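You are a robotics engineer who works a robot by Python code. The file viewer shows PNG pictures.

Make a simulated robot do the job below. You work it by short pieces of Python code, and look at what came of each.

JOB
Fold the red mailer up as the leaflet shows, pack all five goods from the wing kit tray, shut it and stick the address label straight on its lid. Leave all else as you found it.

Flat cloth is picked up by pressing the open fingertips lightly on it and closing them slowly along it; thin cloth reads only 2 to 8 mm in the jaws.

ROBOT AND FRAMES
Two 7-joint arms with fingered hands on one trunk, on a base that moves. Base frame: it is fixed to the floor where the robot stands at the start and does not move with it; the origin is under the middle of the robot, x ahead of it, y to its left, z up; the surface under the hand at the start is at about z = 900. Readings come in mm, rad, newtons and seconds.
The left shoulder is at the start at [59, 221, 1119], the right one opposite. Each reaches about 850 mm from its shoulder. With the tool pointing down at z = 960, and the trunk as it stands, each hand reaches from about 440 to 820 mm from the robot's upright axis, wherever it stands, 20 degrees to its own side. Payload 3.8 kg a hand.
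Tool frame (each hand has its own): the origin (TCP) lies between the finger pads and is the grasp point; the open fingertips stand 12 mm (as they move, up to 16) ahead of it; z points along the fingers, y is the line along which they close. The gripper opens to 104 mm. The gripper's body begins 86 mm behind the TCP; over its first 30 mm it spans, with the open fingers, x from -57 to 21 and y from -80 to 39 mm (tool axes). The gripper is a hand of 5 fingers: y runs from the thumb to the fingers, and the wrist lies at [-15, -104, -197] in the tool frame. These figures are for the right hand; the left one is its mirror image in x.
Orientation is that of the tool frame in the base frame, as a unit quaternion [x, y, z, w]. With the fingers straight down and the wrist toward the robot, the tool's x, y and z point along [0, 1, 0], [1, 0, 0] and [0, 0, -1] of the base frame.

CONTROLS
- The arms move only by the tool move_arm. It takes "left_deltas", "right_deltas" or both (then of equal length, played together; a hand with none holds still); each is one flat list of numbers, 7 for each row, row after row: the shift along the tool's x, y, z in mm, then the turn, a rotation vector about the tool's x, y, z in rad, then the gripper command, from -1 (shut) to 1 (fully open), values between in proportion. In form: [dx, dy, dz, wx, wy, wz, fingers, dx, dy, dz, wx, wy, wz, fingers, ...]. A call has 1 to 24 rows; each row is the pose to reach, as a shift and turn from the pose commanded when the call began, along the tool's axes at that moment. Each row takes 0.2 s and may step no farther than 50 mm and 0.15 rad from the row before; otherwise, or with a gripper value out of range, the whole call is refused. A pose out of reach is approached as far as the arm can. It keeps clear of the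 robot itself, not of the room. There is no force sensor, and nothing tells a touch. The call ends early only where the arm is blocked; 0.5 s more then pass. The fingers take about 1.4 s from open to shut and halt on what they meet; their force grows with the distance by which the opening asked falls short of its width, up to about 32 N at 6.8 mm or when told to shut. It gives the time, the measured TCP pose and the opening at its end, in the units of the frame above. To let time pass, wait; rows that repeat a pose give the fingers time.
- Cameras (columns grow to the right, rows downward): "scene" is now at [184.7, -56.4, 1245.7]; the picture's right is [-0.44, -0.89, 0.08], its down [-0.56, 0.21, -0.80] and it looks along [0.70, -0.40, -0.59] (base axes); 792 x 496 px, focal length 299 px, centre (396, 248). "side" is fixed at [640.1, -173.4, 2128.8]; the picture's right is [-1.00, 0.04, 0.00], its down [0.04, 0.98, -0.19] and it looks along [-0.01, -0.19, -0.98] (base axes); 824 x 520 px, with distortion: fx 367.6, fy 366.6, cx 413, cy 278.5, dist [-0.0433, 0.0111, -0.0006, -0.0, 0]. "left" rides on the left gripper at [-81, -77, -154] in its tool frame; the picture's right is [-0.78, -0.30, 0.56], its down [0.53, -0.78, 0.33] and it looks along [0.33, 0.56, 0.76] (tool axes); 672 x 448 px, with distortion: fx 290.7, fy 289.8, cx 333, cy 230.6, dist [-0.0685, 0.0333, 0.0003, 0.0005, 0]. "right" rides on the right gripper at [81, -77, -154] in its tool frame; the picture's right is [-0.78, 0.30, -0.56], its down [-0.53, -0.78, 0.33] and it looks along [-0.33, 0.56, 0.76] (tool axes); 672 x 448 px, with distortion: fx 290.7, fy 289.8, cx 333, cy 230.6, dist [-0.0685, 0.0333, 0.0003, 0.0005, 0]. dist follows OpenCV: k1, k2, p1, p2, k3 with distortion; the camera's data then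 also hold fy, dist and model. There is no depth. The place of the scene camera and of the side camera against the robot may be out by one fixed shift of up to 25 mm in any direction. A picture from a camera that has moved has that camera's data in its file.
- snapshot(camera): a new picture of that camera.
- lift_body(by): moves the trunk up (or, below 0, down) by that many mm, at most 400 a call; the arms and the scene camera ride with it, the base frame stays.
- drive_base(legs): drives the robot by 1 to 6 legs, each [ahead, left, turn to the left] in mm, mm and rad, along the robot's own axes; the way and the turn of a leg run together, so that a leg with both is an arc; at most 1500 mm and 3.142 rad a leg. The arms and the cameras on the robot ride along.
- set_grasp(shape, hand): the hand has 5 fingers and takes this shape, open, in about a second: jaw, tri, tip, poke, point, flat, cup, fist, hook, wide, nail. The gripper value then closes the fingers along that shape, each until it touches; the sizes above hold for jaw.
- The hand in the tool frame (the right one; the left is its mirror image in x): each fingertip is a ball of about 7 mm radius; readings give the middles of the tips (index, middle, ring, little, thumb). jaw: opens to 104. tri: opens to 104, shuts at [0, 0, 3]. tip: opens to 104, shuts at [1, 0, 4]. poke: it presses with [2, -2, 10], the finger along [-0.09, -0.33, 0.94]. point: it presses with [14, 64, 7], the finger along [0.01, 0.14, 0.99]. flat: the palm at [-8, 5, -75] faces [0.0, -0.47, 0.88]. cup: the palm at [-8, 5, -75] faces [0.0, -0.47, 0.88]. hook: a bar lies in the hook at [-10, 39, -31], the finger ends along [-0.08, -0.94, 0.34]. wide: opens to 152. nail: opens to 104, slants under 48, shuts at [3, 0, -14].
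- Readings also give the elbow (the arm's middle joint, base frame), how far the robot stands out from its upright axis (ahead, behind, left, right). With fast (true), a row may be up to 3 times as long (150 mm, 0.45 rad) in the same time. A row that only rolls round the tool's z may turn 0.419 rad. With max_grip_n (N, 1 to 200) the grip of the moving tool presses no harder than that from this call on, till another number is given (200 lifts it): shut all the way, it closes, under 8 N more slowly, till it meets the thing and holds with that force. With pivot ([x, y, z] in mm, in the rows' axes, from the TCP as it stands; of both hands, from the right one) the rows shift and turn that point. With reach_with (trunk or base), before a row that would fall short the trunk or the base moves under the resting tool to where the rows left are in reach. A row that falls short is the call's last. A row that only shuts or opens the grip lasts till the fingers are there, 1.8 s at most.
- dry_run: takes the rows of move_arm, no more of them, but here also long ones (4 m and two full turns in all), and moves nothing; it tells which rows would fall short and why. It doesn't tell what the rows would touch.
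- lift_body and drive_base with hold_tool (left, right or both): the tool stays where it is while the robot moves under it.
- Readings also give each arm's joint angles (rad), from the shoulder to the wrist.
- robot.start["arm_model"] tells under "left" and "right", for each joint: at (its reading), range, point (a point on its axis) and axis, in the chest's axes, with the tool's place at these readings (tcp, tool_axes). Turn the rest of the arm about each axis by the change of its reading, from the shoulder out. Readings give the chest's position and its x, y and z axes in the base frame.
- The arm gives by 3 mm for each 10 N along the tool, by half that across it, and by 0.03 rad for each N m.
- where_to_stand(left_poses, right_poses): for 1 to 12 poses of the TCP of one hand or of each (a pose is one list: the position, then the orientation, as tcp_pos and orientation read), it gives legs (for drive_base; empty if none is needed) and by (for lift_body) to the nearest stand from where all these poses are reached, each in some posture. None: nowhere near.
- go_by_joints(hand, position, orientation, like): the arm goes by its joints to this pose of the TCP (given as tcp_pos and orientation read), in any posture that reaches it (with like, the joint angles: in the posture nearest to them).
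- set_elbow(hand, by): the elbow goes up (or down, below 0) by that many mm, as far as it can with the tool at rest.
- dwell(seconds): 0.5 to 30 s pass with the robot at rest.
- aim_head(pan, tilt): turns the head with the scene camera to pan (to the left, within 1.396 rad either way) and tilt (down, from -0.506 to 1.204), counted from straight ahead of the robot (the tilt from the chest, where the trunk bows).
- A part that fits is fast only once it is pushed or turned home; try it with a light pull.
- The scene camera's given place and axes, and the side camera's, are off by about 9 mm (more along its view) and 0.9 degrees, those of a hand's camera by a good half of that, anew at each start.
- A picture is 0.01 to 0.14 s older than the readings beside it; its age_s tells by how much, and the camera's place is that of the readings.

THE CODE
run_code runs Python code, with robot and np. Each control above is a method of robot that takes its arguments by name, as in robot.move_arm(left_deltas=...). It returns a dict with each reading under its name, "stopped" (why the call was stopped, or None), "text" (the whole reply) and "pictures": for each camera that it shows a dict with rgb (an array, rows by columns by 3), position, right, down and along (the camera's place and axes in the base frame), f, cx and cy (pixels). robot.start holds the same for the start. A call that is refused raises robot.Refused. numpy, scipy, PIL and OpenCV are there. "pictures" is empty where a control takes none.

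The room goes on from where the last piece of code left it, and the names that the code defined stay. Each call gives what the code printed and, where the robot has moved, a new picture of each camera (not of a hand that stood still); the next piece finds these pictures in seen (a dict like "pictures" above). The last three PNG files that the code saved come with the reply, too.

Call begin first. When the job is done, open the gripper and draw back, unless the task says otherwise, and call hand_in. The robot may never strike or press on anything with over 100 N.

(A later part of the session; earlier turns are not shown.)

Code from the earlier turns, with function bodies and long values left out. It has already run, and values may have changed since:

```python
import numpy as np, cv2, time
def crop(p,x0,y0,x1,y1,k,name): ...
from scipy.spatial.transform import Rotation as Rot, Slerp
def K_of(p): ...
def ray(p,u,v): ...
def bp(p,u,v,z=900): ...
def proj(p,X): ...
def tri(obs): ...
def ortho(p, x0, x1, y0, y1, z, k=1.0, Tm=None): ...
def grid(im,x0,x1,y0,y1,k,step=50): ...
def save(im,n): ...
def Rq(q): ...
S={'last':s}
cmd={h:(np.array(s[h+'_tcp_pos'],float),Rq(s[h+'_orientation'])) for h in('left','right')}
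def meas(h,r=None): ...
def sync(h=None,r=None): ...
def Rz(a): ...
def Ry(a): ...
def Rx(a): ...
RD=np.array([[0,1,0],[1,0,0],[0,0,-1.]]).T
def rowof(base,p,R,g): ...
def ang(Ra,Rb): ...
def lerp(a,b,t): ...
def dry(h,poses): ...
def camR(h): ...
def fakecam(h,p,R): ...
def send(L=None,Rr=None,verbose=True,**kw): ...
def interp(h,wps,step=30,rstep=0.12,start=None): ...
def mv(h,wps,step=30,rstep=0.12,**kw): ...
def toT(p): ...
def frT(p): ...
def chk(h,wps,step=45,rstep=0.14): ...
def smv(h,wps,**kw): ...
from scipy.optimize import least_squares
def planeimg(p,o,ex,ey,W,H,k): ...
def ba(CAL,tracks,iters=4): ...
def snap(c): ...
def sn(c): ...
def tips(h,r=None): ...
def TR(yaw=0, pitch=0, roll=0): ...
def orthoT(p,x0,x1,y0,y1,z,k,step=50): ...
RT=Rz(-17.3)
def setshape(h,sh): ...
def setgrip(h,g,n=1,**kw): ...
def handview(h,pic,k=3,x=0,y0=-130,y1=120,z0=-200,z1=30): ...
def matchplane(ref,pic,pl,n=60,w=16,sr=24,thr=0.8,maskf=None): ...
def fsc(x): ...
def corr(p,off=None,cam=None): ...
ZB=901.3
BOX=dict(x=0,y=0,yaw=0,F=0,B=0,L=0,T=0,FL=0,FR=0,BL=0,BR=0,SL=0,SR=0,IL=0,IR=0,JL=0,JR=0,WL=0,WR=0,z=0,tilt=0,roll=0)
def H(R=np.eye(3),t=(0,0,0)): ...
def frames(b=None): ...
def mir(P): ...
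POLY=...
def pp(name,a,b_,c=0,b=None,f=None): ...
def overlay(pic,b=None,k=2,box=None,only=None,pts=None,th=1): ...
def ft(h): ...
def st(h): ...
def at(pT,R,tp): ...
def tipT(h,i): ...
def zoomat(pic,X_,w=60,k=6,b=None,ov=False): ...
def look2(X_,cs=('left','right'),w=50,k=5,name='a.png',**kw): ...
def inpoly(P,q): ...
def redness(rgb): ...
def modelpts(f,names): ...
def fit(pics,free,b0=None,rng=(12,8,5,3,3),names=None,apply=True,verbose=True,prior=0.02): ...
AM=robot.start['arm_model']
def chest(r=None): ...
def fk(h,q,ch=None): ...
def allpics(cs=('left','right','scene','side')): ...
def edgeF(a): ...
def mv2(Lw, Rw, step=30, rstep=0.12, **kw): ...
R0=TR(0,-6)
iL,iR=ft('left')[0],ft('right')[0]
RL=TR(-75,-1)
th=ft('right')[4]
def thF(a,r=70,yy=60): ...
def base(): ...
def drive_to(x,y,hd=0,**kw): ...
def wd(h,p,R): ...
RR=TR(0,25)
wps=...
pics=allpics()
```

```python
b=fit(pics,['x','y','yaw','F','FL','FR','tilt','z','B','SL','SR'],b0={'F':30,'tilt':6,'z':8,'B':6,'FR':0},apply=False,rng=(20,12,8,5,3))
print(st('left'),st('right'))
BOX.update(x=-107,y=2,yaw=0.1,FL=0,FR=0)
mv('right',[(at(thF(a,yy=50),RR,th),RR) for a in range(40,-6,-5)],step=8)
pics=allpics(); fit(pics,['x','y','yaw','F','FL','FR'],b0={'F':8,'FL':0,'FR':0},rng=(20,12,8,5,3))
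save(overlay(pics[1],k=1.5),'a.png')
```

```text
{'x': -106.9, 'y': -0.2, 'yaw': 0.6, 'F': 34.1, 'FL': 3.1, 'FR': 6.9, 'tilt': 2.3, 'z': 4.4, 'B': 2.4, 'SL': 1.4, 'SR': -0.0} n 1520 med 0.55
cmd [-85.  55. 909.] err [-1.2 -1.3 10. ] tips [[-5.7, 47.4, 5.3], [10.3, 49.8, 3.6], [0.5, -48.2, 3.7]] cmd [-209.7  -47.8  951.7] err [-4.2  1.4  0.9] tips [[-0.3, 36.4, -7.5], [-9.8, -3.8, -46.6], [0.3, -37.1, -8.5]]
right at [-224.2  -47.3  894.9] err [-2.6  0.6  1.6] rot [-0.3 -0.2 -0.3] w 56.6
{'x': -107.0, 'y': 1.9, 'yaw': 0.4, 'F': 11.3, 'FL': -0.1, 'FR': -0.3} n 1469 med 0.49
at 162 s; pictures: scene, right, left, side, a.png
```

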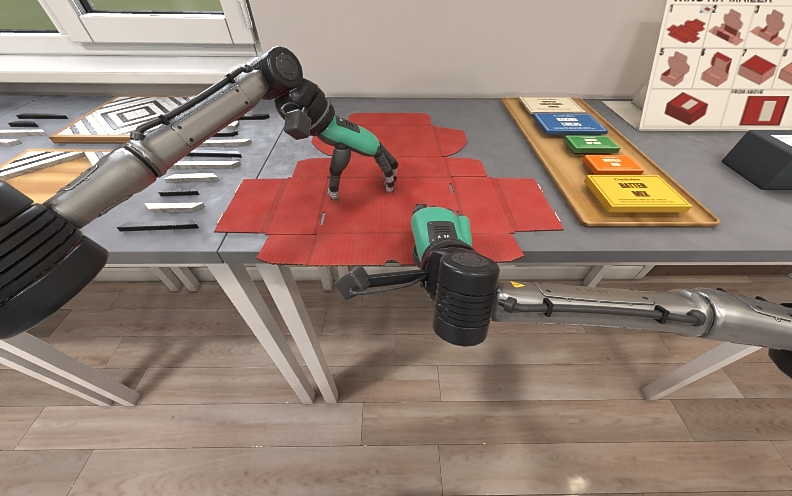

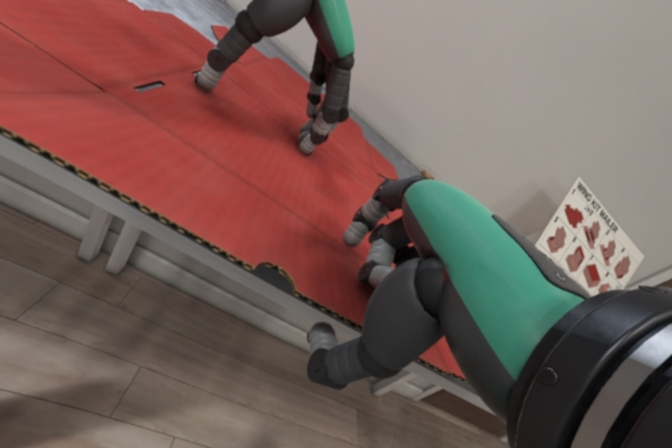

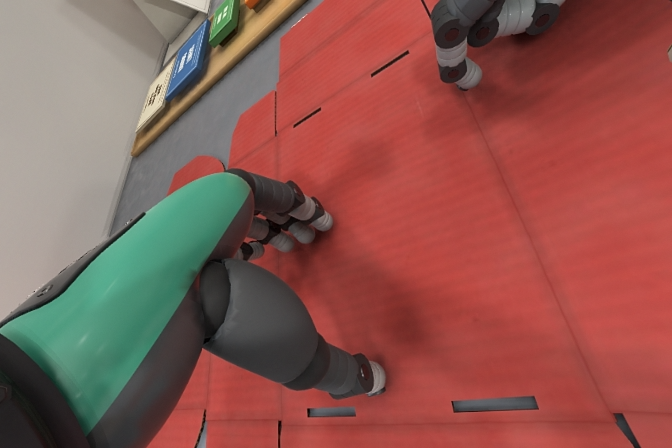

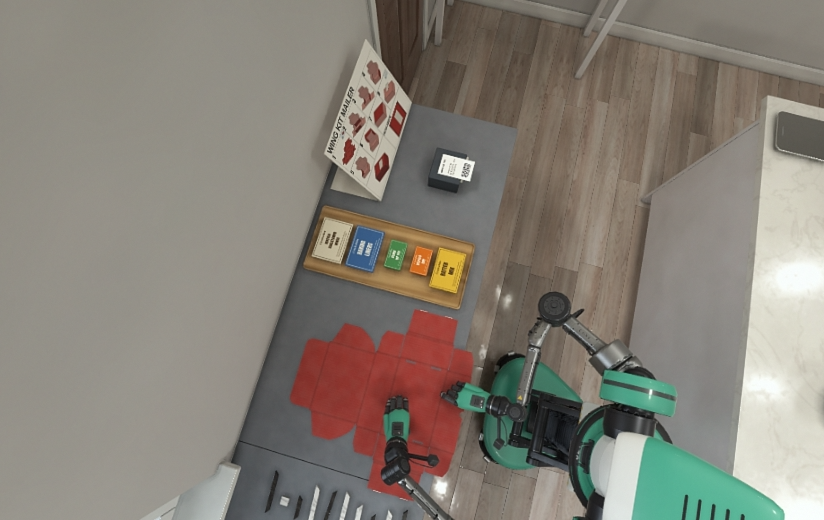

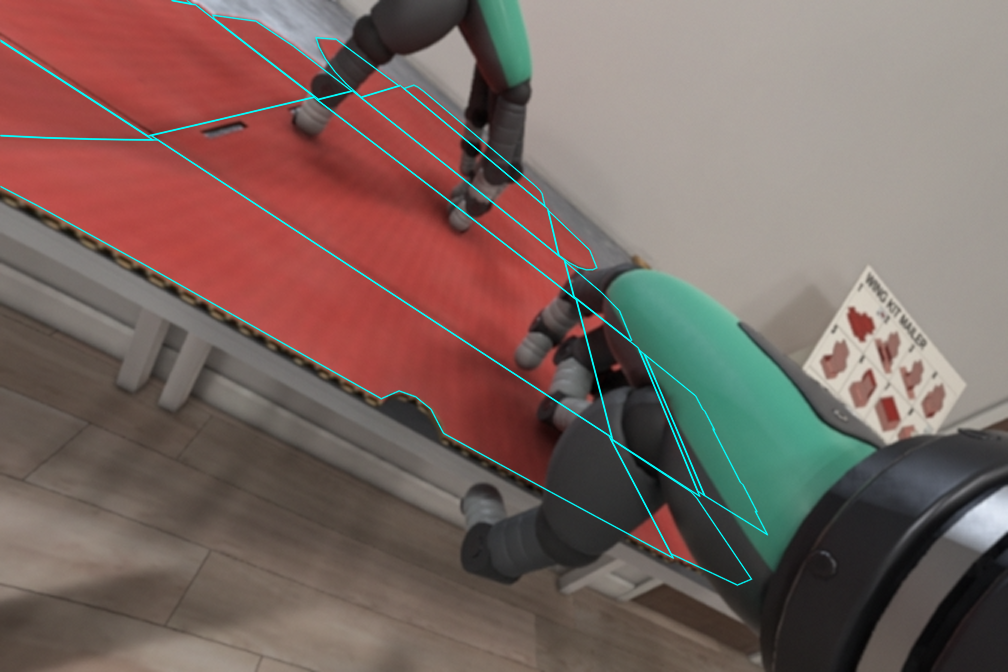

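```python
RL=TR(-88,-1)
mv('left',[(frT([-85,55,935]),None),(frT([-135,55,935]),RL)],step=25,verbose=False)
mv('left',[(frT([-135,55,908]),RL)],step=6)
mv('right',[(at(thF(a,yy=60),RR,th),RR) for a in range(0,91,5)],step=8)
print(st('left'))
pics=allpics(); fit(pics,['x','y','yaw','F','FL','FR'],b0={'F':88,'FL':0,'FR':0},rng=(20,12,8,5,3))
save(overlay(pics[2],k=3,box=(190,90,590,290)),'a.png')
```

```text
left at [-135.7   53.1  915.1] err [-0.7 -1.9  7.1] rot [-0.9 -0.5  0.5] w 87.6
right at [-165.5  -58.2  981.6] err [-3.1  0.3  2.3] rot [-0.3 -0.2 -0.3] w 56.9
cmd [-135.   55.  908.] err [-0.  -1.1  7.3] tips [[-6.3, 51.1, 4.3], [10.3, 53.2, 4.1], [0.1, -51.3, 2.5]]
{'x': -107.1, 'y': 1.2, 'yaw': 1.1, 'F': 86.1, 'FL': -0.3, 'FR': -1.5} n 1532 med 0.48
at 169 s; pictures: scene, right, left, side, a.png
```

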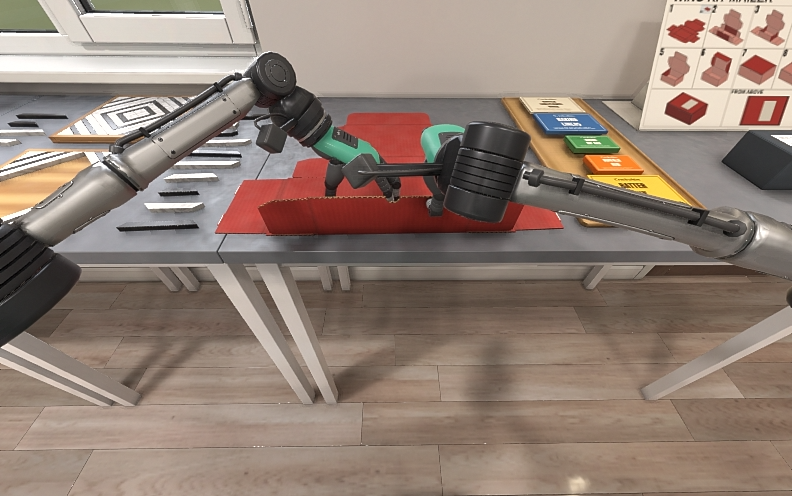

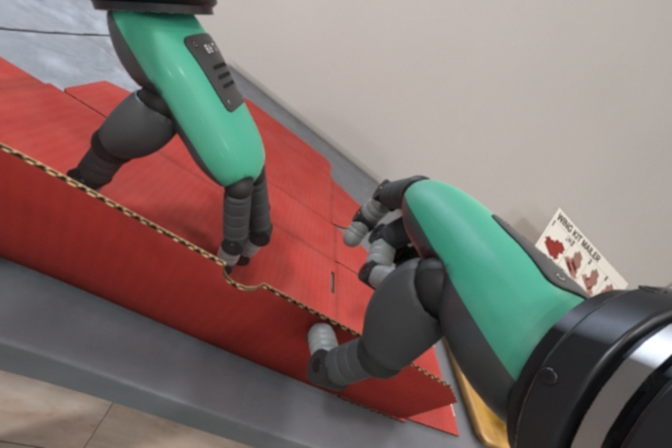

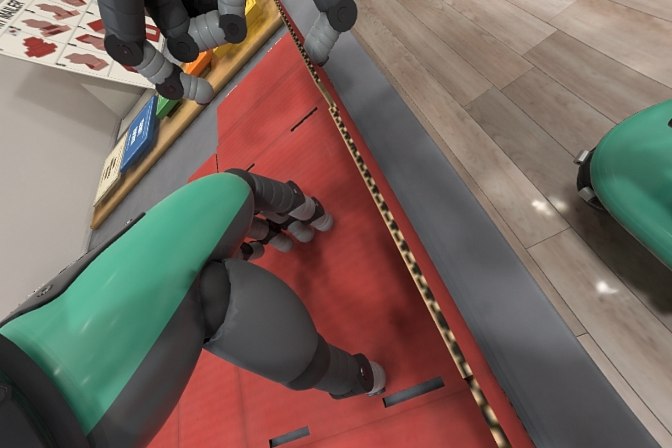

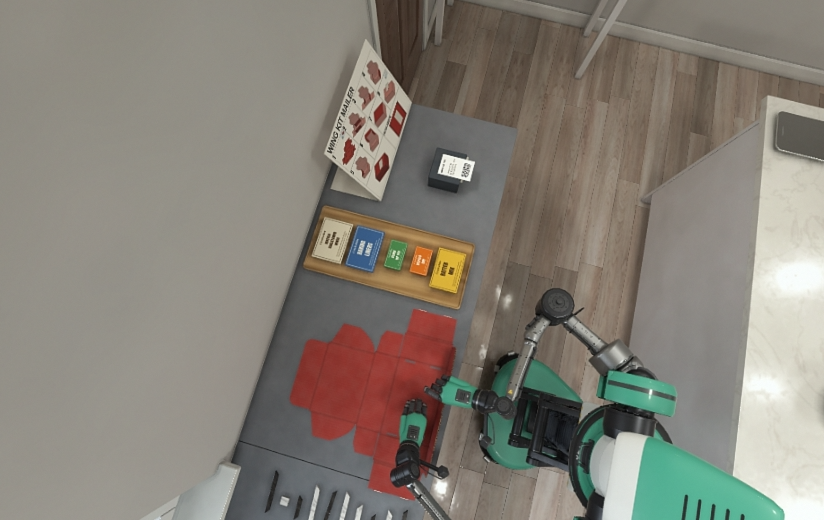

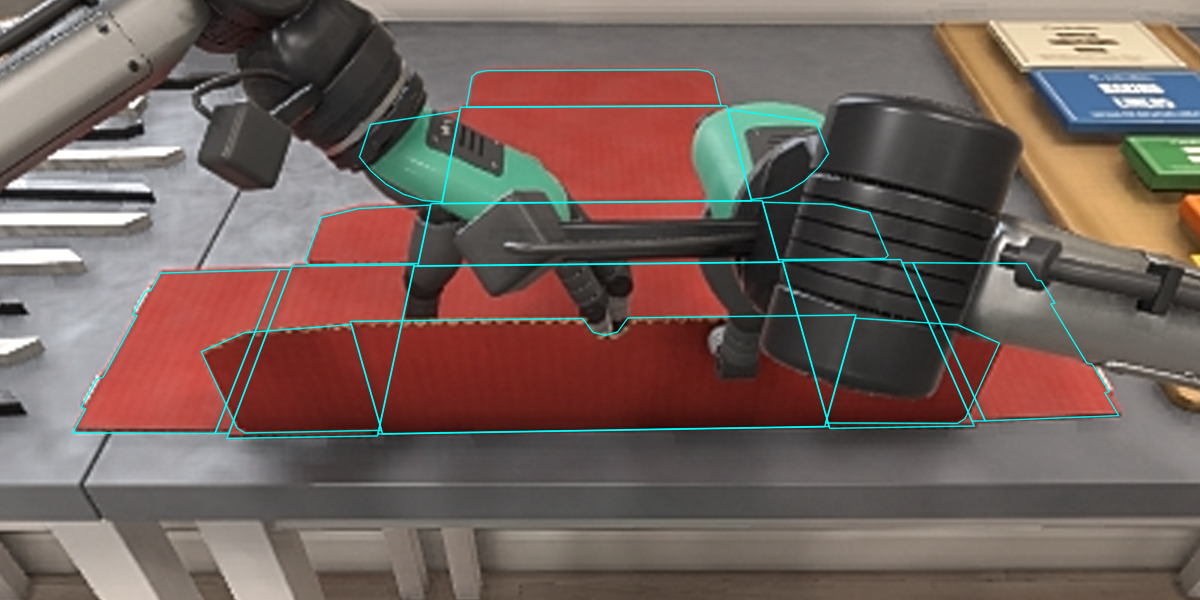

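```python
def arcF(a0,a1,d=4):
    n=max(1,int(abs(a1-a0)/d)); mv('right',[(at(thF(a,yy=60),RR,th),RR) for a in np.linspace(a0,a1,n+1)[1:]],step=8,verbose=False)
arcF(90,45,6)
fit(allpics(),['x','y','yaw','F'],b0={'F':60},rng=(30,20,12,8,5,3))
arcF(45,112,5)
fit(allpics(),['x','y','yaw','F'],b0={'F':108},rng=(20,12,8,5,3)); print(st('right'))
arcF(112,60,6)
pics=allpics(); fit(pics,['x','y','yaw','F'],b0={'F':80},rng=(30,20,12,8,5,3))
save(overlay(pics[0],k=1.5),'a.png')
```

```text
{'x': -105.9, 'y': 1.0, 'yaw': 1.1, 'F': 49.5} n 1472 med 0.48
{'x': -108.3, 'y': 1.5, 'yaw': 0.9, 'F': 110.1} n 1449 med 0.49
cmd [-133.6  -60.   978. ] err [-1.4  0.8  2.2] tips [[-0.3, 36.4, -7.5], [-9.8, -3.8, -46.6], [0.2, -37.3, -7.9]]
{'x': -106.9, 'y': 1.5, 'yaw': 1.0, 'F': 71.4} n 1374 med 0.47
at 178 s; pictures: scene, right, side, a.png
```

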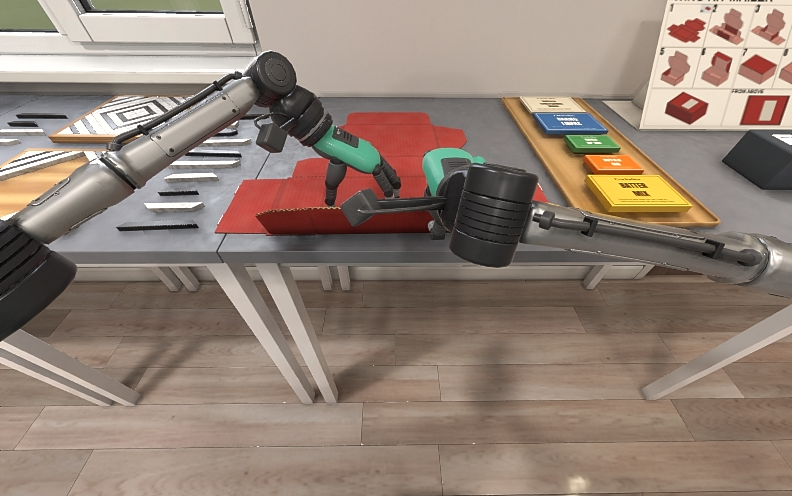

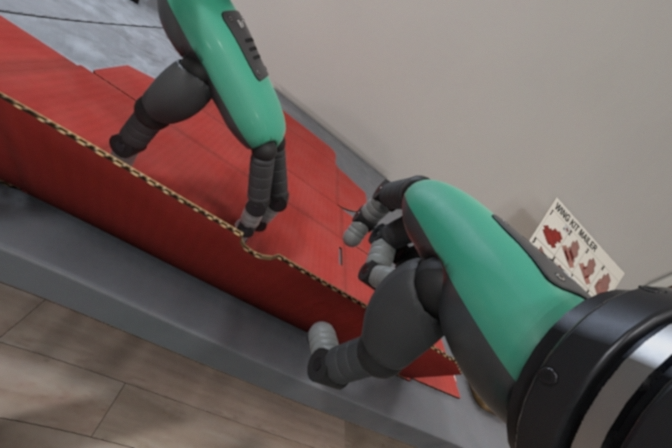

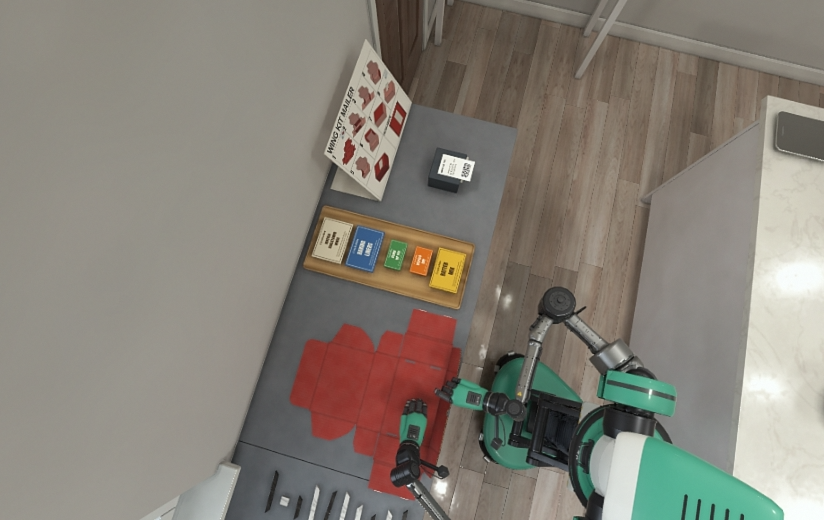

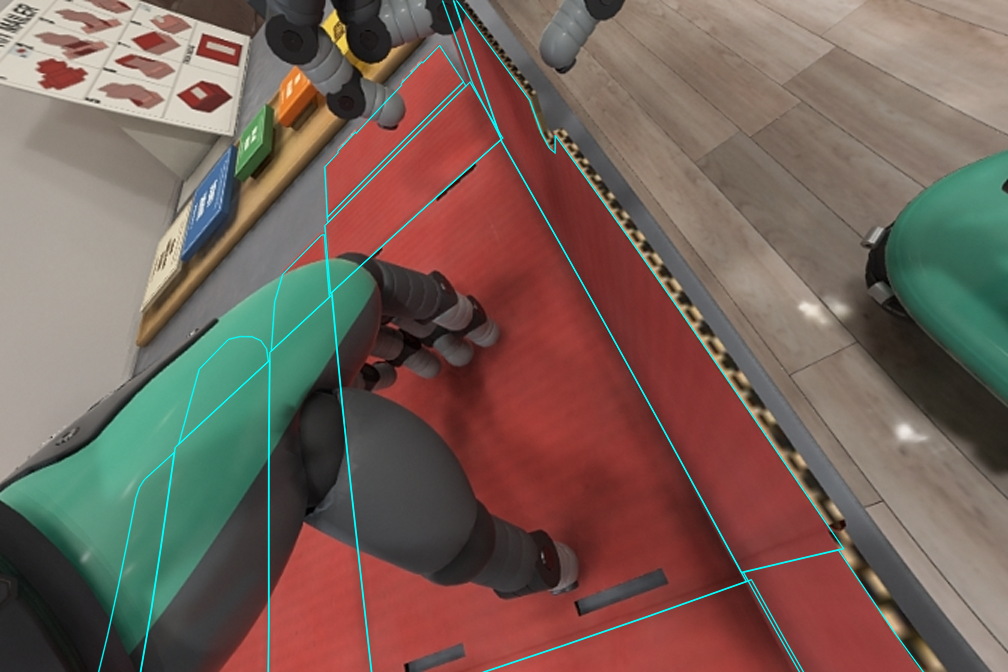

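```python
S['last']=robot.dwell(seconds=10)
fit(allpics(),['F'],rng=(8,5,3))
arcF(60,112,5)
fit(allpics(),['F'],b0={'F':108},rng=(20,12,8,5,3)); print(st('right'))
S['last']=robot.dwell(seconds=20); print(st('right'))
arcF(112,60,6)
pics=allpics(); fit(pics,['F'],b0={'F':78},rng=(30,20,12,8,5,3))
S['last']=robot.dwell(seconds=10)
fit(allpics(),['F'],rng=(8,5,3));
```

```text
{'F': 71.7} n 1376 med 0.5
{'F': 107.7} n 1439 med 0.5
cmd [-134.7  -59.3  978. ] err [-1.3  0.5  3. ] tips [[-0.3, 36.4, -7.5], [-9.8, -3.8, -46.6], [1.0, -36.9, -7.6]]
cmd [-134.7  -59.3  978. ] err [-1.1  0.9  3.1] tips [[-0.3, 36.4, -7.5], [-9.8, -3.8, -46.6], [0.2, -37.1, -8.6]]
{'F': 81.1} n 1486 med 0.5
{'F': 80.9} n 1468 med 0.5
at 224 s; pictures: scene, side
```

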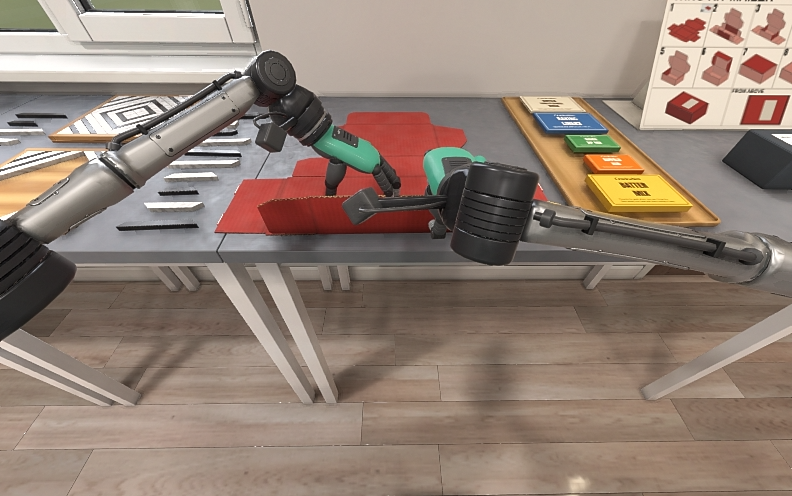

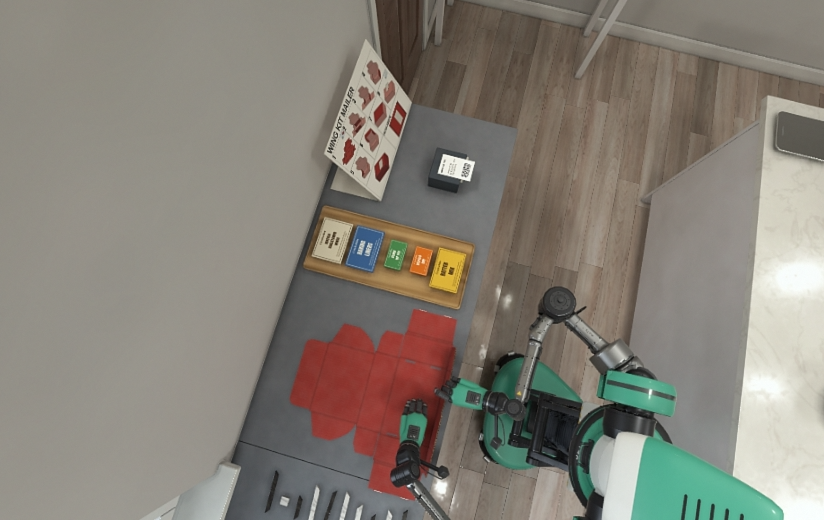

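```python
t0=time.time()
arcF(60,112,5)
fit(allpics(),['F'],b0={'F':108},rng=(20,12,8,5,3))
S['last']=robot.dwell(seconds=30);S['last']=robot.dwell(seconds=30)
fit(allpics(),['F'],rng=(8,5,3))
arcF(112,60,6)
pics=allpics(); fit(pics,['x','y','yaw','F'],b0={'F':86},rng=(30,20,12,8,5,3))
print(time.time()-t0)
```

```text
{'F': 108.2} n 1453 med 0.5
{'F': 108.3} n 1458 med 0.5
{'x': -108.2, 'y': 1.4, 'yaw': 1.0, 'F': 87.1} n 1437 med 0.46
100.65238976478577
at 290 s; pictures: scene, side
```

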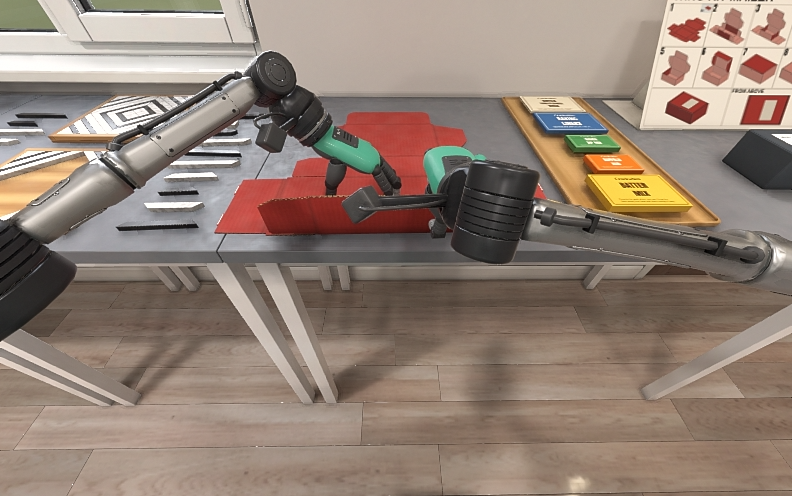

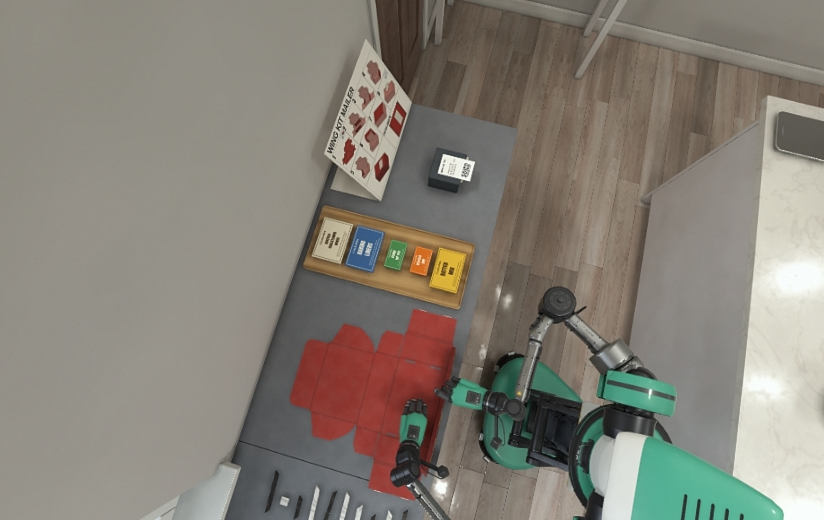

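```python
mv('left',[(frT([-135,55,1030]),RL),(frT([-150,260,1060]),TR(-45,10))],step=35,verbose=False)
mv('right',[(cmd['right'][0]+[0,0,70],RR)],step=35,verbose=False)
smv('right',[(frT([-250,-60,1120]),TR(50,10)),(frT([-320,20,1200]),TR(90,0))],step=45,verbose=False)
S['last']=robot.aim_head(pan=0,tilt=0.0)
setshape('right','jaw'); ims=[]
for g in(1,0.3,-0.3,-0.9):
    setgrip('right',g,n=2,verbose=False); pic=snap('scene'); ims.append(handview('right',pic,k=2.8,y0=-120,y1=100,z0=-170,z1=30))
    print(g,S['last']['right_width'],ft('right').tolist())
save(np.vstack([np.hstack(ims[:2]),np.hstack(ims[2:])]),'a.png')
```

```text
1 95.3 [[5.2, 59.3, 3.6], [-11.7, 58.4, 4.2], [-26.1, 59.4, 0.3], [-43.4, 55.8, -19.3], [-0.4, -59.1, 0.4]]
0.3 68.5 [[6.4, 40.3, 4.0], [-10.8, 40.8, 4.4], [-26.5, 41.8, -0.3], [-41.8, 41.1, -11.4], [-0.4, -42.2, 3.3]]
-0.3 36.3 [[5.6, 25.5, 4.1], [-11.5, 24.8, 4.2], [-27.8, 25.9, 0.0], [-42.8, 28.4, -11.6], [-0.2, -26.7, 3.2]]
-0.9 4.4 [[6.1, 8.8, 3.9], [-11.8, 11.1, 3.4], [-26.4, 9.9, 0.2], [-43.6, 11.9, -12.3], [0.4, -10.7, 3.0]]
at 306 s; pictures: scene, right, left, side, a.png
```

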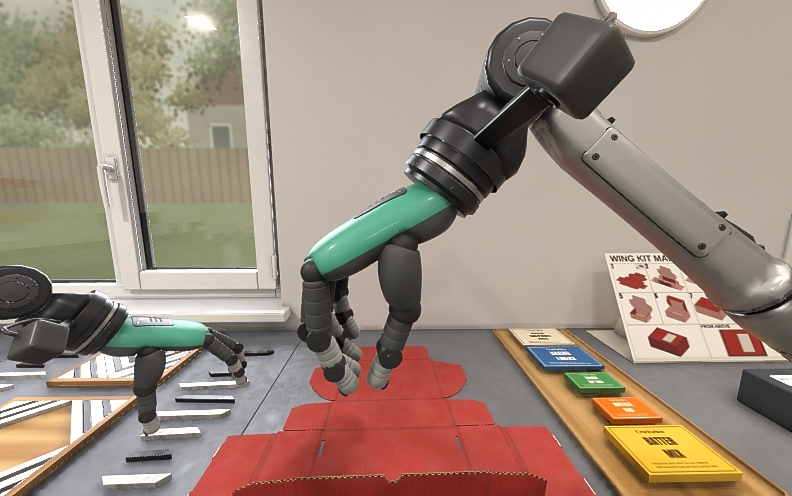

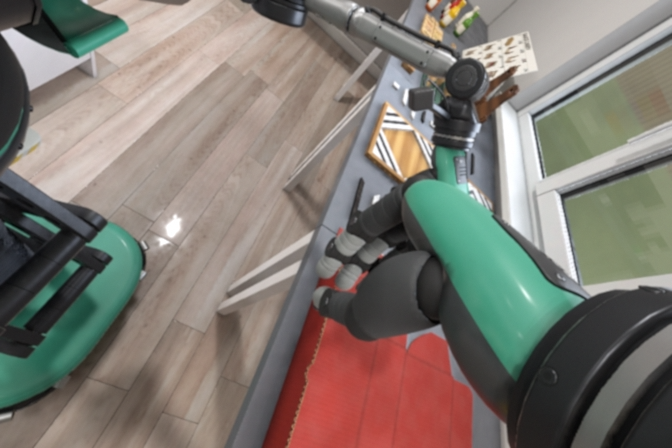

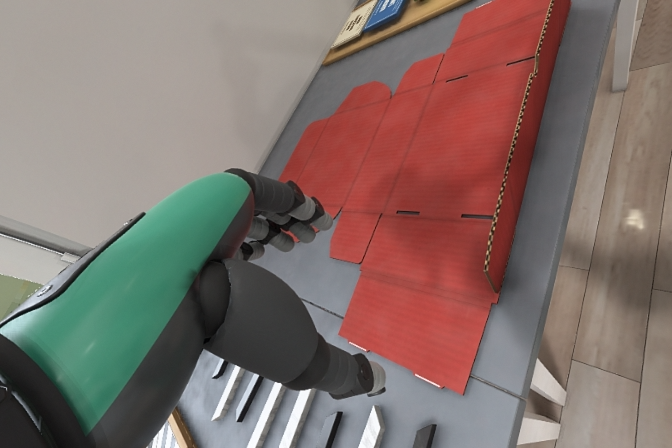

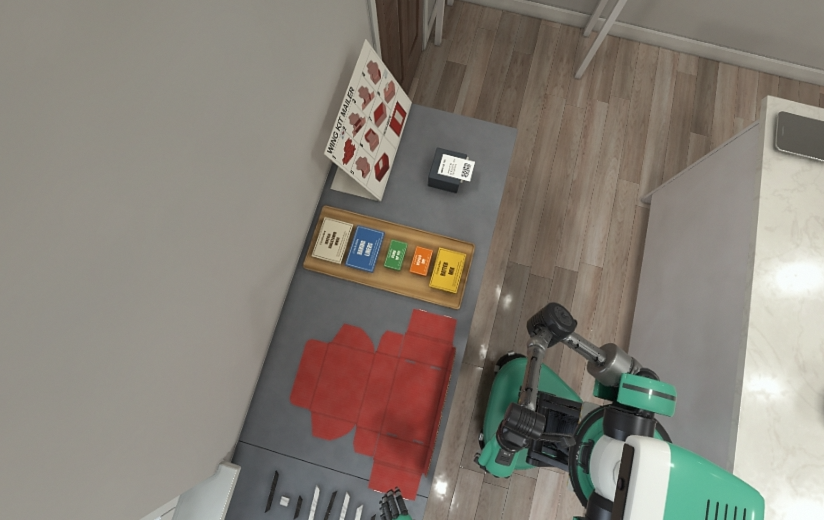

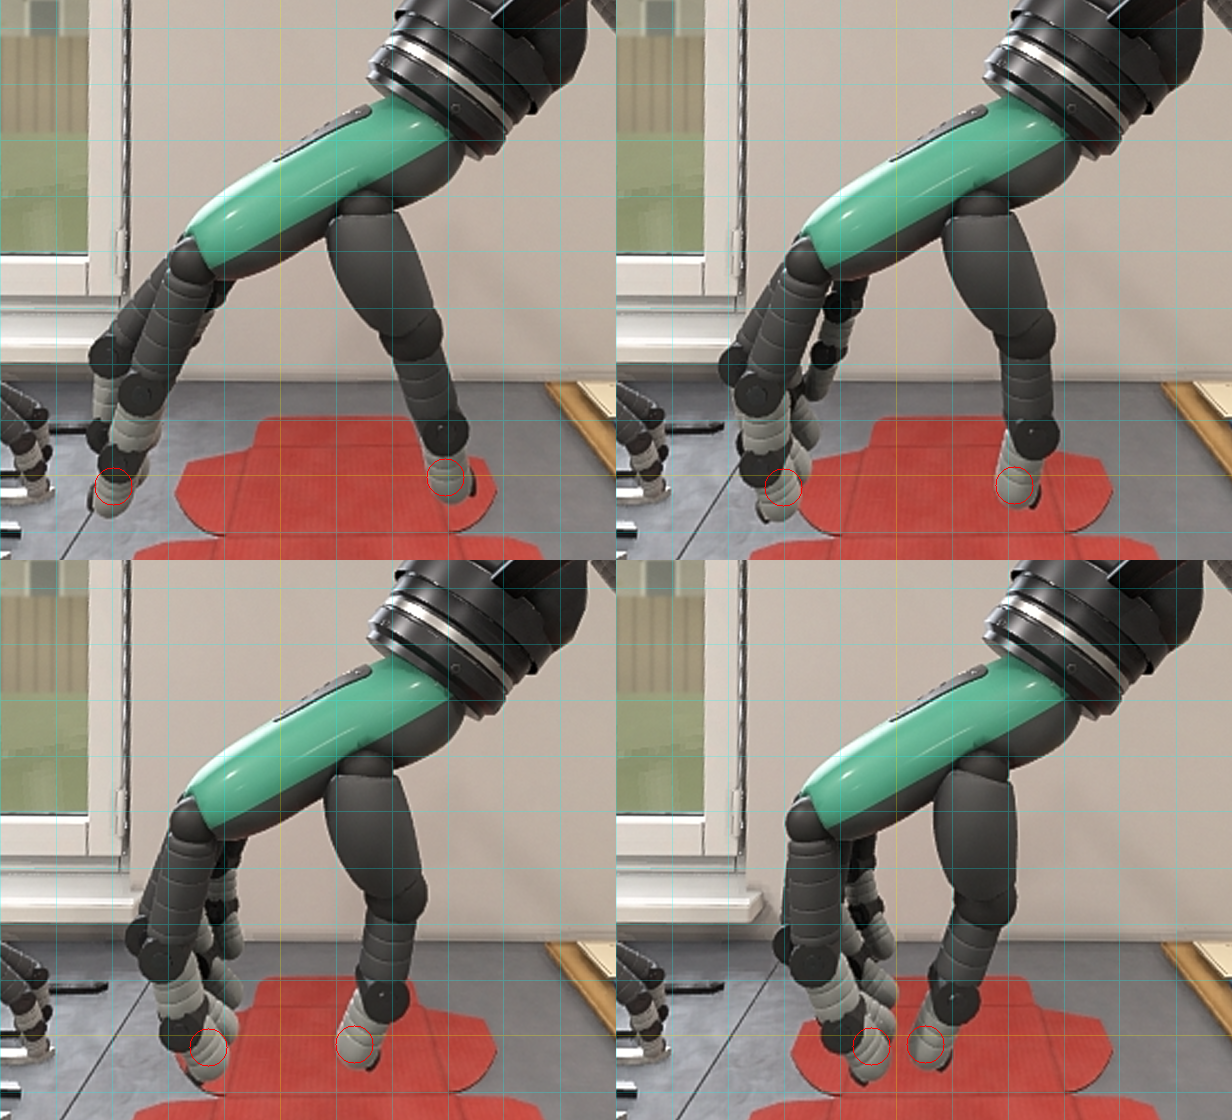

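```python
GS=[-0.9,-0.3,0.3,1.0]
JT={'ip':[(30,-24),(44,-26),(51,-31),(49.6,-29)],'id':[(21,-1),(37,-1.4),(49,-4),(58,-4.6)],'it':[(9.5,4),(25.5,4),(41,4),(59,4)],
    'mp':[(37,-33),(50,-36),(60,-41),(64,-43)],'md':[(22,-5),(38,-7),(51,-10),(65,-14)],
    'lp':[(15,-48),(20,-48),(27,-46),(45,-50)],
    'tj':[(-35,-49),(-45,-50),(-50,-52),(-50,-50)],'ti':[(-22,-12),(-38,-13),(-50,-14),(-60,-16)],'tt':[(-10.5,3),(-26.5,3),(-42,3),(-59.5,1.5)]}
def hand_spheres(h,g=1.0,shape='jaw'):
    J={k:np.array([np.interp(g,GS,[a for a,b in v]),np.interp(g,GS,[b for a,b in v])]) for k,v in JT.items()}
    out=[];nm=[]
    def cap(a,b,r0,r1,n,name):
        for t in np.linspace(0,1,n): out.append(np.r_[np.array(a,float)*(1-t)+np.array(b,float)*t,r0*(1-t)+r1*t]); nm.append(name)
    def chain(P,rs,name):
        for i in range(len(P)-1): cap(P[i],P[i+1],rs[i],rs[i+1],max(2,int(np.linalg.norm(np.array(P[i],float)-P[i+1])/7)+1),name+str(i))
    if shape in('jaw','tri','tip'):
        chain([(12,32,-78),(8,*J['ip']),(6,*J['id']),(6,*J['it'])],[10,8.5,7.5,7],'index')
        chain([(-30*0,-30,-97),(2,-33 if g>0 else -30,-75),(1,*J['tj']),(0,*J['ti']),(0,*J['tt'])],[13,16,10.5,8.5,8],'thumb')
    if shape in('jaw','tri'): chain([(-8,36,-80),(-10,*J['mp']),(-11,*J['md']),(-11,*J['it'])],[10,8.5,7.5,7],'middle')
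    if shape=='jaw':
        chain([(-28,32,-81),(-28,*(J['mp']+[-3,-2])),(-27,*(J['md']+[-1,-3])),(-27,*(J['it']+[0,-4]))],[10,8.5,7.5,7],'ring')
        chain([(-47,22,-85),(-45,*J['lp']),(-43,J['it'][0],-12 if g<0.6 else -19)],[9,8,7],'little')
    if shape=='nail':
        y=np.interp(g,[-1,-0.7,-0.2,0.1],[7,14.5,28,35.5]); z=np.interp(g,[-0.1,0.1],[-14.5,-7.5]); k=np.interp(g,[-0.1,0.1],[0,1])
        chain([(12,32,-78),(6,y+30-6*k,z-24-6*k),(3,y+16-2*k,z-2-7*k),(2,y,z)],[10,8.5,7.5,8],'index')
        chain([(0,-30,-97),(2,-33,-75),(1,-42-y*0.3,-52),(1,-y-26+2*k,z-4-8*k),(1,-y,z)],[13,16,10.5,9,8.5],'thumb')
    if shape in('nail','tip'): chain([(-8,36,-80),(-9,30,-35),(-9,2,-33),(-9,-4,-47)],[10,8.5,7.5,7],'middle')
    if shape in('nail','tip','tri'):
        chain([(-28,32,-81),(-26,26,-40),(-25,0,-40),(-25,-8,-55)],[10,8.5,7.5,7],'ring')
        chain([(-47,22,-85),(-40,14,-50),(-36,-8,-61)],[9,8,7],'little')
    for x in(9,-8,-26,-44): cap((x,22,-84),(x*0.6-6,-42,-120),13,17,7,'palm')
    cap((-15,-54,-137),(-15,-80,-168),29,32,3,'flange')
    cap((-15-22,-104,-197),(-15+22,-104,-197),36,36,3,'wrist')
    cap((15,-75,-160),(65,-82,-164),9,9,5,'stalk'); cap((87,-87,-168),(87,-87,-168),27,27,1,'cam')
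    out=np.array(out)
    if h=='left': out[:,0]*=-1
    return out,np.array(nm)
def polydist(P,q):
    P=np.array(P,float); d=np.full(len(q),1e9)
    for i in range(len(P)):
        a,b=P[i],P[(i+1)%len(P)]; t=np.clip((q-a)@(b-a)/((b-a)@(b-a)),0,1); d=np.minimum(d,np.linalg.norm(q-a-t[:,None]*(b-a),axis=1))
    d[inpoly(P,q)]=0; return d
def wsph(h,p,R,g,shape='jaw'):
    s_,nm=hand_spheres(h,g,shape); return p+s_[:,:3]@R.T,s_[:,3],nm
def clear(h,p,R,g,b=None,shape='jaw',lim=8,other=None):
    C,r,nm=wsph(h,p,R,g,shape); f=frames(b); out={}
    for n,P in POLY.items():
        l=(C-f[n][:3,3])@f[n][:3,:3]; d=np.hypot(polydist(P,l[:,:2]),l[:,2])-r-1.5; i=np.argmin(d)
        if d[i]<lim: out[n]=(str(nm[i]),round(float(d[i]),1))
    CT=toT(C); top=np.where(CT[:,1]-r<-328,np.where(CT[:,1]-r<-375,931,916),np.where(CT[:,1]+r>318,915,900)); d=np.where(CT[:,0]+r>-226,CT[:,2]-r-top,99); i=np.argmin(d)
    if d[i]<lim: out['table']=(str(nm[i]),round(float(d[i]),1))
    d=400-CT[:,0]-r; i=np.argmin(d)
    if d[i]<30: out['wall']=(str(nm[i]),round(float(d[i]),1))
    if other is not None:
        C2,r2,nm2=wsph('left' if h=='right' else 'right',*other); D=np.linalg.norm(C[:,None]-C2[None],axis=2)-r[:,None]-r2[None]; i,j=np.unravel_index(np.argmin(D),D.shape)
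        if D[i,j]<30: out['hand']=(str(nm[i]),str(nm2[j]),round(float(D[i,j]),1))
    return out
def chest_at(x,y,hd,dz=0):
    c,C=chest(); b=base(); Rb=RT@Rz(b[2]); o=frT([b[0],b[1],0]); Rn=RT@Rz(hd)
    return frT([x,y,dz])+Rn@Rb.T@(c-o),Rn@Rb.T@C
def ik(h,p,R,q0,ch=None,w=0.02):
    rg=np.array(AM[h]['range']); q0=np.clip(q0,rg[:,0]+0.021,rg[:,1]-0.021)
    def f(q):
        a,B_,pts=fk(h,q,ch); return np.r_[(a-p)/5,Rot.from_matrix(B_@R.T).as_rotvec()*40,w*10*(q-q0),max(0,975-pts[3][2])/100]
    r_=least_squares(f,q0,bounds=(rg[:,0]+0.02,rg[:,1]-0.02),max_nfev=40); return r_.x,np.linalg.norm(r_.fun[:6])*5
def track(h,poses,ch=None,q=None,show=True):
    q=np.array(S['last'][h+'_joint angles'] if q is None else q); worst=0
    for p,R in poses:
        q,e=ik(h,p,R,q,ch); worst=max(worst,e); pts=fk(h,q,ch)[2]
        if show: print(q.round(2),round(e,1),'elbow',toT(pts[3]).round(0),'wrist',toT(pts[5]).round(0))
    return worst,q
# right hand palm up under the lid: orientation in the frame of panel n
PU=np.array([[1,0,0],[0,0,-1],[0,1,0.]]).T
def lidpose(b,tilt,g,r=45,yy=-112,gap=0):
    f=frames(b); R=f['L'][:3,:3]@Rx(tilt)@PU; tip=np.array([6,np.interp(g,GS,[a for a,b_ in JT['it']]),4])
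    return pp('L',r,yy,-8.5-gap,f=f)-R@tip,R
PR=[lidpose({'B':a,'L':a/10},t,g) for a,t,g in((8,5,1),(25,15,0.5),(50,15,0.3),(80,15,0.3),(110,15,0.3))]
for (p,R),(a,g) in zip(PR,((8,1),(25,.5),(50,.3),(80,.3),(110,.3))): print(a,clear('right',p,R,g,{'B':a,'L':a/10}))
ch=chest_at(-580,-30,10)
a0=(cmd['right'][0],cmd['right'][1],1)
path=[lerp((frT([-100,-300,1100]),TR(60,20),1),(PR[0][0]+[0,0,60],PR[0][1],1),t)[:2] for t in np.linspace(0,1,5)]
track('right',path+PR,ch,q=[1.429,1.325,-0.7,2.047,1.333,-1.314,0.496]);
```

```text
8 {'B': ('ring2', 6.4), 'BR': ('little0', -8.8), 'L': ('index2', 0.0), 'WR': ('index0', -10.1), 'table': ('middle0', -8.9)}
25 {'B': ('little1', 5.1), 'BR': ('little0', -1.2), 'L': ('middle2', 0.0), 'WR': ('middle2', 0.5), 'table': ('ring0', 3.4)}
50 {'B': ('little1', 5.2), 'BR': ('little0', -1.1), 'L': ('middle2', -0.0), 'WR': ('middle2', 0.5)}
80 {'B': ('little1', 5.3), 'BR': ('little0', -0.8), 'L': ('middle2', 0.0), 'WR': ('middle2', 0.5)}
110 {'B': ('little1', 5.4), 'BR': ('little0', -0.5), 'L': ('middle2', 0.0), 'WR': ('index2', 0.5), 'table': ('wrist', -28.8)}
[ 1.63  1.79 -1.12  1.93  2.37 -1.11 -0.75] 0.0 elbow [-472. -530. 1144.] wrist [-170. -451. 1250.]
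[ 1.64  1.5  -1.17  1.74  2.19 -1.19 -0.01] 0.0 elbow [-388. -513. 1135.] wrist [ -91. -413. 1235.]
[ 1.66  1.26 -1.27  1.5   2.18 -1.26  0.58] 0.0 elbow [-326. -482. 1128.] wrist [ -20. -384. 1201.]
[ 1.64  1.07 -1.35  1.28  2.29 -1.26  1.11] 0.0 elbow [-283. -447. 1119.] wrist [  31. -357. 1156.]
[ 1.61  0.92 -1.41  1.12  2.44 -1.2   1.66] 0.0 elbow [-254. -414. 1107.] wrist [  62. -322. 1111.]
[ 1.5   0.9  -1.42  1.09  2.46 -1.15  1.55] 0.0 elbow [-254. -409. 1085.] wrist [  62. -322. 1051.]
[ 1.33  0.99 -1.26  1.22  2.62 -1.03  1.14] 0.0 elbow [-279. -433. 1063.] wrist [  35. -341. 1022.]
[ 1.15  1.17 -1.1   1.53  2.7  -0.78  0.68] 0.0 elbow [-321. -470. 1063.] wrist [ -20. -341. 1029.]
[ 0.53  1.23 -0.51  1.8   2.84 -0.65 -0.03] 0.0 elbow [-378. -492. 1033.] wrist [ -85. -342. 1008.]
[ 0.08  1.03 -0.1   1.9   2.84 -0.77 -0.71] 0.0 elbow [-429. -479.  972.] wrist [-129. -343.  957.]
at 306 s; pictures: none, as the robot has not moved
```

```python
def touch(h,p,R,g,b,names,nrm,shape='jaw',gap=0):
    # slide the hand along nrm (towards the panel) until it touches
    f=frames(b); p=p-nrm*45
    for it in range(60):
        C,r,nm=wsph(h,p,R,g,shape); d=1e9
        for n in names:
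            l=(C-f[n][:3,3])@f[n][:3,:3]; d=min(d,(np.hypot(polydist(POLY[n],l[:,:2]),l[:,2])-r-1.5).min())
        if abs(d-gap)<0.1: break
        p=p+nrm*(d-gap)
    return p
def lidpose(b,tilt,g,r=45,yy=-112,spin=0,lag=0,gap=0):
    f=frames(b); R=f['L'][:3,:3]@Ry(lag)@Rz(spin)@Rx(tilt)@PU; tip=np.array([6,np.interp(g,GS,[a for a,b_ in JT['it']]),4])
    p=pp('L',r,yy,-8.5,f=f)-R@tip
    return touch('right',p,R,g,b,['L','B','WR','BR'],f['L'][:3,2],gap=gap),R
def lidplan(a):
    b={'B':a,'L':a/14}; g=np.interp(a,[15,35],[0.8,0.3])
    return (*lidpose(b,np.interp(a,[15,35],[12,20]),g,r=42,spin=np.interp(a,[20,70],[0,15]),lag=np.interp(a,[50,110],[0,28])),g),b
ch=chest_at(-580,-30,10); PR=[]
for a in(20,35,50,80,110):
    w,b=lidplan(a); PR.append(w[:2]); print(a,clear('right',*w,b))
track('right',PR,ch,q=[1.5,.9,-1.42,1.09,2.46,-1.15,1.55])
def boxT(x,y,z): return pp('0',x,y,z-ZB)
def BR_(yaw=0,pitch=0,roll=0): return TR(yaw+BOX['yaw'],pitch,roll)
H1=(boxT(25,25,915),BR_(-80,-1),0.7); H2=(boxT(-38,15,915),BR_(-55,-1),0.4)
print(clear('left',*H1,lidplan(75)[1],other=lidplan(75)[0],lim=20)); print(clear('left',*H2,lidplan(110)[1],other=lidplan(110)[0],lim=20))
def lifted(t): # blank tilted about its rear edge
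    return {'tilt':t,'x':BOX['x']+396.5*(1-np.cos(np.radians(t))),'z':396.5*np.sin(np.radians(t))}
def pinchF(t,pitch=0):
    f=frames(lifted(t)); return pp('F',48,0,0,f=f),f['0'][:3,:3]@Ry(-pitch)@RD
print([ (toT(pinchF(t)[0]).round(), wd('left',*pinchF(t))) for t in(0,17)])
track('left',[pinchF(0),pinchF(8),pinchF(17),H1[:2],H2[:2]],ch)
```

```text
20 {'BR': ('palm', 0.1), 'L': ('index2', 7.3), 'WR': ('index2', 7.5), 'table': ('ring0', -9.7)}
35 {'B': ('ring2', 5.1), 'BR': ('little0', 3.2), 'L': ('index2', 0.0), 'WR': ('middle2', 0.2)}
50 {'B': ('ring2', 5.5), 'BR': ('little0', 4.4), 'L': ('index2', 0.0), 'WR': ('middle2', 0.0)}
80 {'WR': ('thumb2', -0.0)}
110 {'WR': ('thumb3', -0.0)}
[ 1.35  0.96 -1.29  1.15  2.6  -1.07  1.23] 0.0 elbow [-271. -425. 1063.] wrist [  44. -341. 1017.]
[ 1.29  0.97 -1.2   1.16  2.65 -1.12  0.92] 0.0 elbow [-276. -428. 1057.] wrist [  41. -348. 1019.]
[ 1.28  1.06 -1.15  1.33  2.61 -1.05  0.72] 0.0 elbow [-294. -449. 1065.] wrist [  19. -348. 1046.]
[ 1.33  1.03 -1.12  1.29  2.5  -1.04  0.5 ] 0.0 elbow [-284. -441. 1071.] wrist [  30. -344. 1077.]
[ 1.19  1.36 -1.06  1.79  2.66 -0.75  0.21] 0.0 elbow [-359. -499. 1095.] wrist [ -67. -346. 1092.]
{'0': ('index2', 0.3), 'B': ('little1', 4.7), 'L': ('little0', 16.9), 'table': ('index2', 3.1)}
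{'0': ('index2', 0.4), 'F': ('thumb2', 5.6), 'L': ('wrist', 7.7), 'T': ('wrist', 5.0), 'WL': ('wrist', 10.8), 'table': ('index2', 3.2)}
[(array([-192.,   -0.,  949.]), np.float64(424.8639777349175)), (array([-157.,    0., 1088.]), np.float64(541.2360230406264))]
[ 1.39  0.37 -1.25  2.24  0.74 -1.87  1.4 ] 0.0 elbow [-314.  324. 1041.] wrist [-297.   13. 1146.]
[ 1.49  0.28 -1.07  2.06  1.   -1.99  1.31] 0.0 elbow [-296.  303. 1072.] wrist [-257.   14. 1225.]
[ 1.74  0.22 -1.05  1.74  1.3  -1.99  1.22] 0.0 elbow [-285.  288. 1144.] wrist [-200.   14. 1307.]
[ 1.25  0.39 -0.98  1.57  1.44 -1.4  -0.56] 0.0 elbow [-329.  330. 1012.] wrist [ -88.  129. 1114.]
[ 1.1   0.51 -0.96  2.02  1.08 -1.39  0.11] 0.0 elbow [-363.  357.  984.] wrist [-194.  106. 1114.]
at 306 s; pictures: none, as the robot has not moved
```

```python
def touch(h,p,R,g,b,names,nrm,shape='jaw',gap=0,parts=('index','middle','ring','little','palm'),back=20):
    f=frames(b); p=p-nrm*back
    for it in range(60):
        C,r,nm=wsph(h,p,R,g,shape); m=np.array([any(k.startswith(q) for q in parts) for k in nm]); C=C[m]; r=r[m]; d=1e9
        for n in names:
            l=(C-f[n][:3,3])@f[n][:3,:3]; d=min(d,(np.hypot(polydist(POLY[n],l[:,:2]),l[:,2])-r-1.5).min())
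        if abs(d-gap)<0.1: break
        p=p+nrm*(d-gap)
    return p
for a in(25,50,80,110):
    w,b=lidplan(a); print(a,clear('right',*w,b))
S['last']=robot.aim_head(pan=0,tilt=0.65)
smv('right',[(frT([-230,-200,1150]),TR(70,10),0.8),(frT([-200,-300,1120]),TR(60,20),0.8)],step=45,verbose=False)
drive_to(-580,-30,10)
RI=RT@Rx(3)@PU; tipI=np.array([6,54,4.])
pre=(at([100,-225,1000],RI,tipI),RI)
print(chk('right',[pre,(at([100,-215,922],RI,tipI),RI),(at([100,-112,922],RI,tipI),RI)]+[lidplan(a)[0] for a in(25,50,80,110)]))
print(clear('right',at([100,-215,922],RI,tipI),RI,0.8,lifted(17)),clear('right',at([100,-112,922],RI,tipI),RI,0.8,lifted(17),lim=30))
RP=BR_(0,3)
print(chk('left',[(frT([-192,0,1030]),RP),(pinchF(0)[0],RP),(pinchF(17)[0],RP)]))
```

```text
25 {'B': ('ring2', 5.1), 'BR': ('little0', 0.0), 'L': ('index2', 0.6), 'WR': ('middle2', 0.9), 'table': ('ring0', 1.9)}
50 {'B': ('ring2', 5.5), 'BR': ('little0', 4.4), 'L': ('middle2', -0.0), 'WR': ('middle2', 0.0)}
80 {'B': ('ring2', 6.0), 'BR': ('little1', 1.4), 'L': ('middle2', 2.3), 'WR': ('ring2', -0.0)}
110 {'BR': ('little1', 0.1), 'L': ('ring2', 4.5), 'WR': ('ring2', 0.7)}
base [-580.3  -18.2   10.1] None
(True, 'every row is in reach\nright fingertips at the last pose, as now bent (base frame): [[680.0, -133.0, 1023.0], [679.0, -137.0, 1006.0], [679.0, -145.0, 991.0], [677.0, -166.0, 980.0], [572.0, -141.0, 1027.0]]')
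{'table': ('middle0', 2.2)} {'BR': ('palm', 3.6), 'L': ('index2', 27.3), 'WR': ('index0', 13.9), 'table': ('middle0', 2.2)}
(True, 'every row is in reach\nleft fingertips at the last pose, as now bent (base frame): [[646.0, -18.0, 1083.0], [651.0, -2.0, 1083.0], [656.0, 13.0, 1087.0], [658.0, 30.0, 1103.0], [549.0, 17.0, 1078.0]]')
at 312 s; pictures: scene, right, left, side
```

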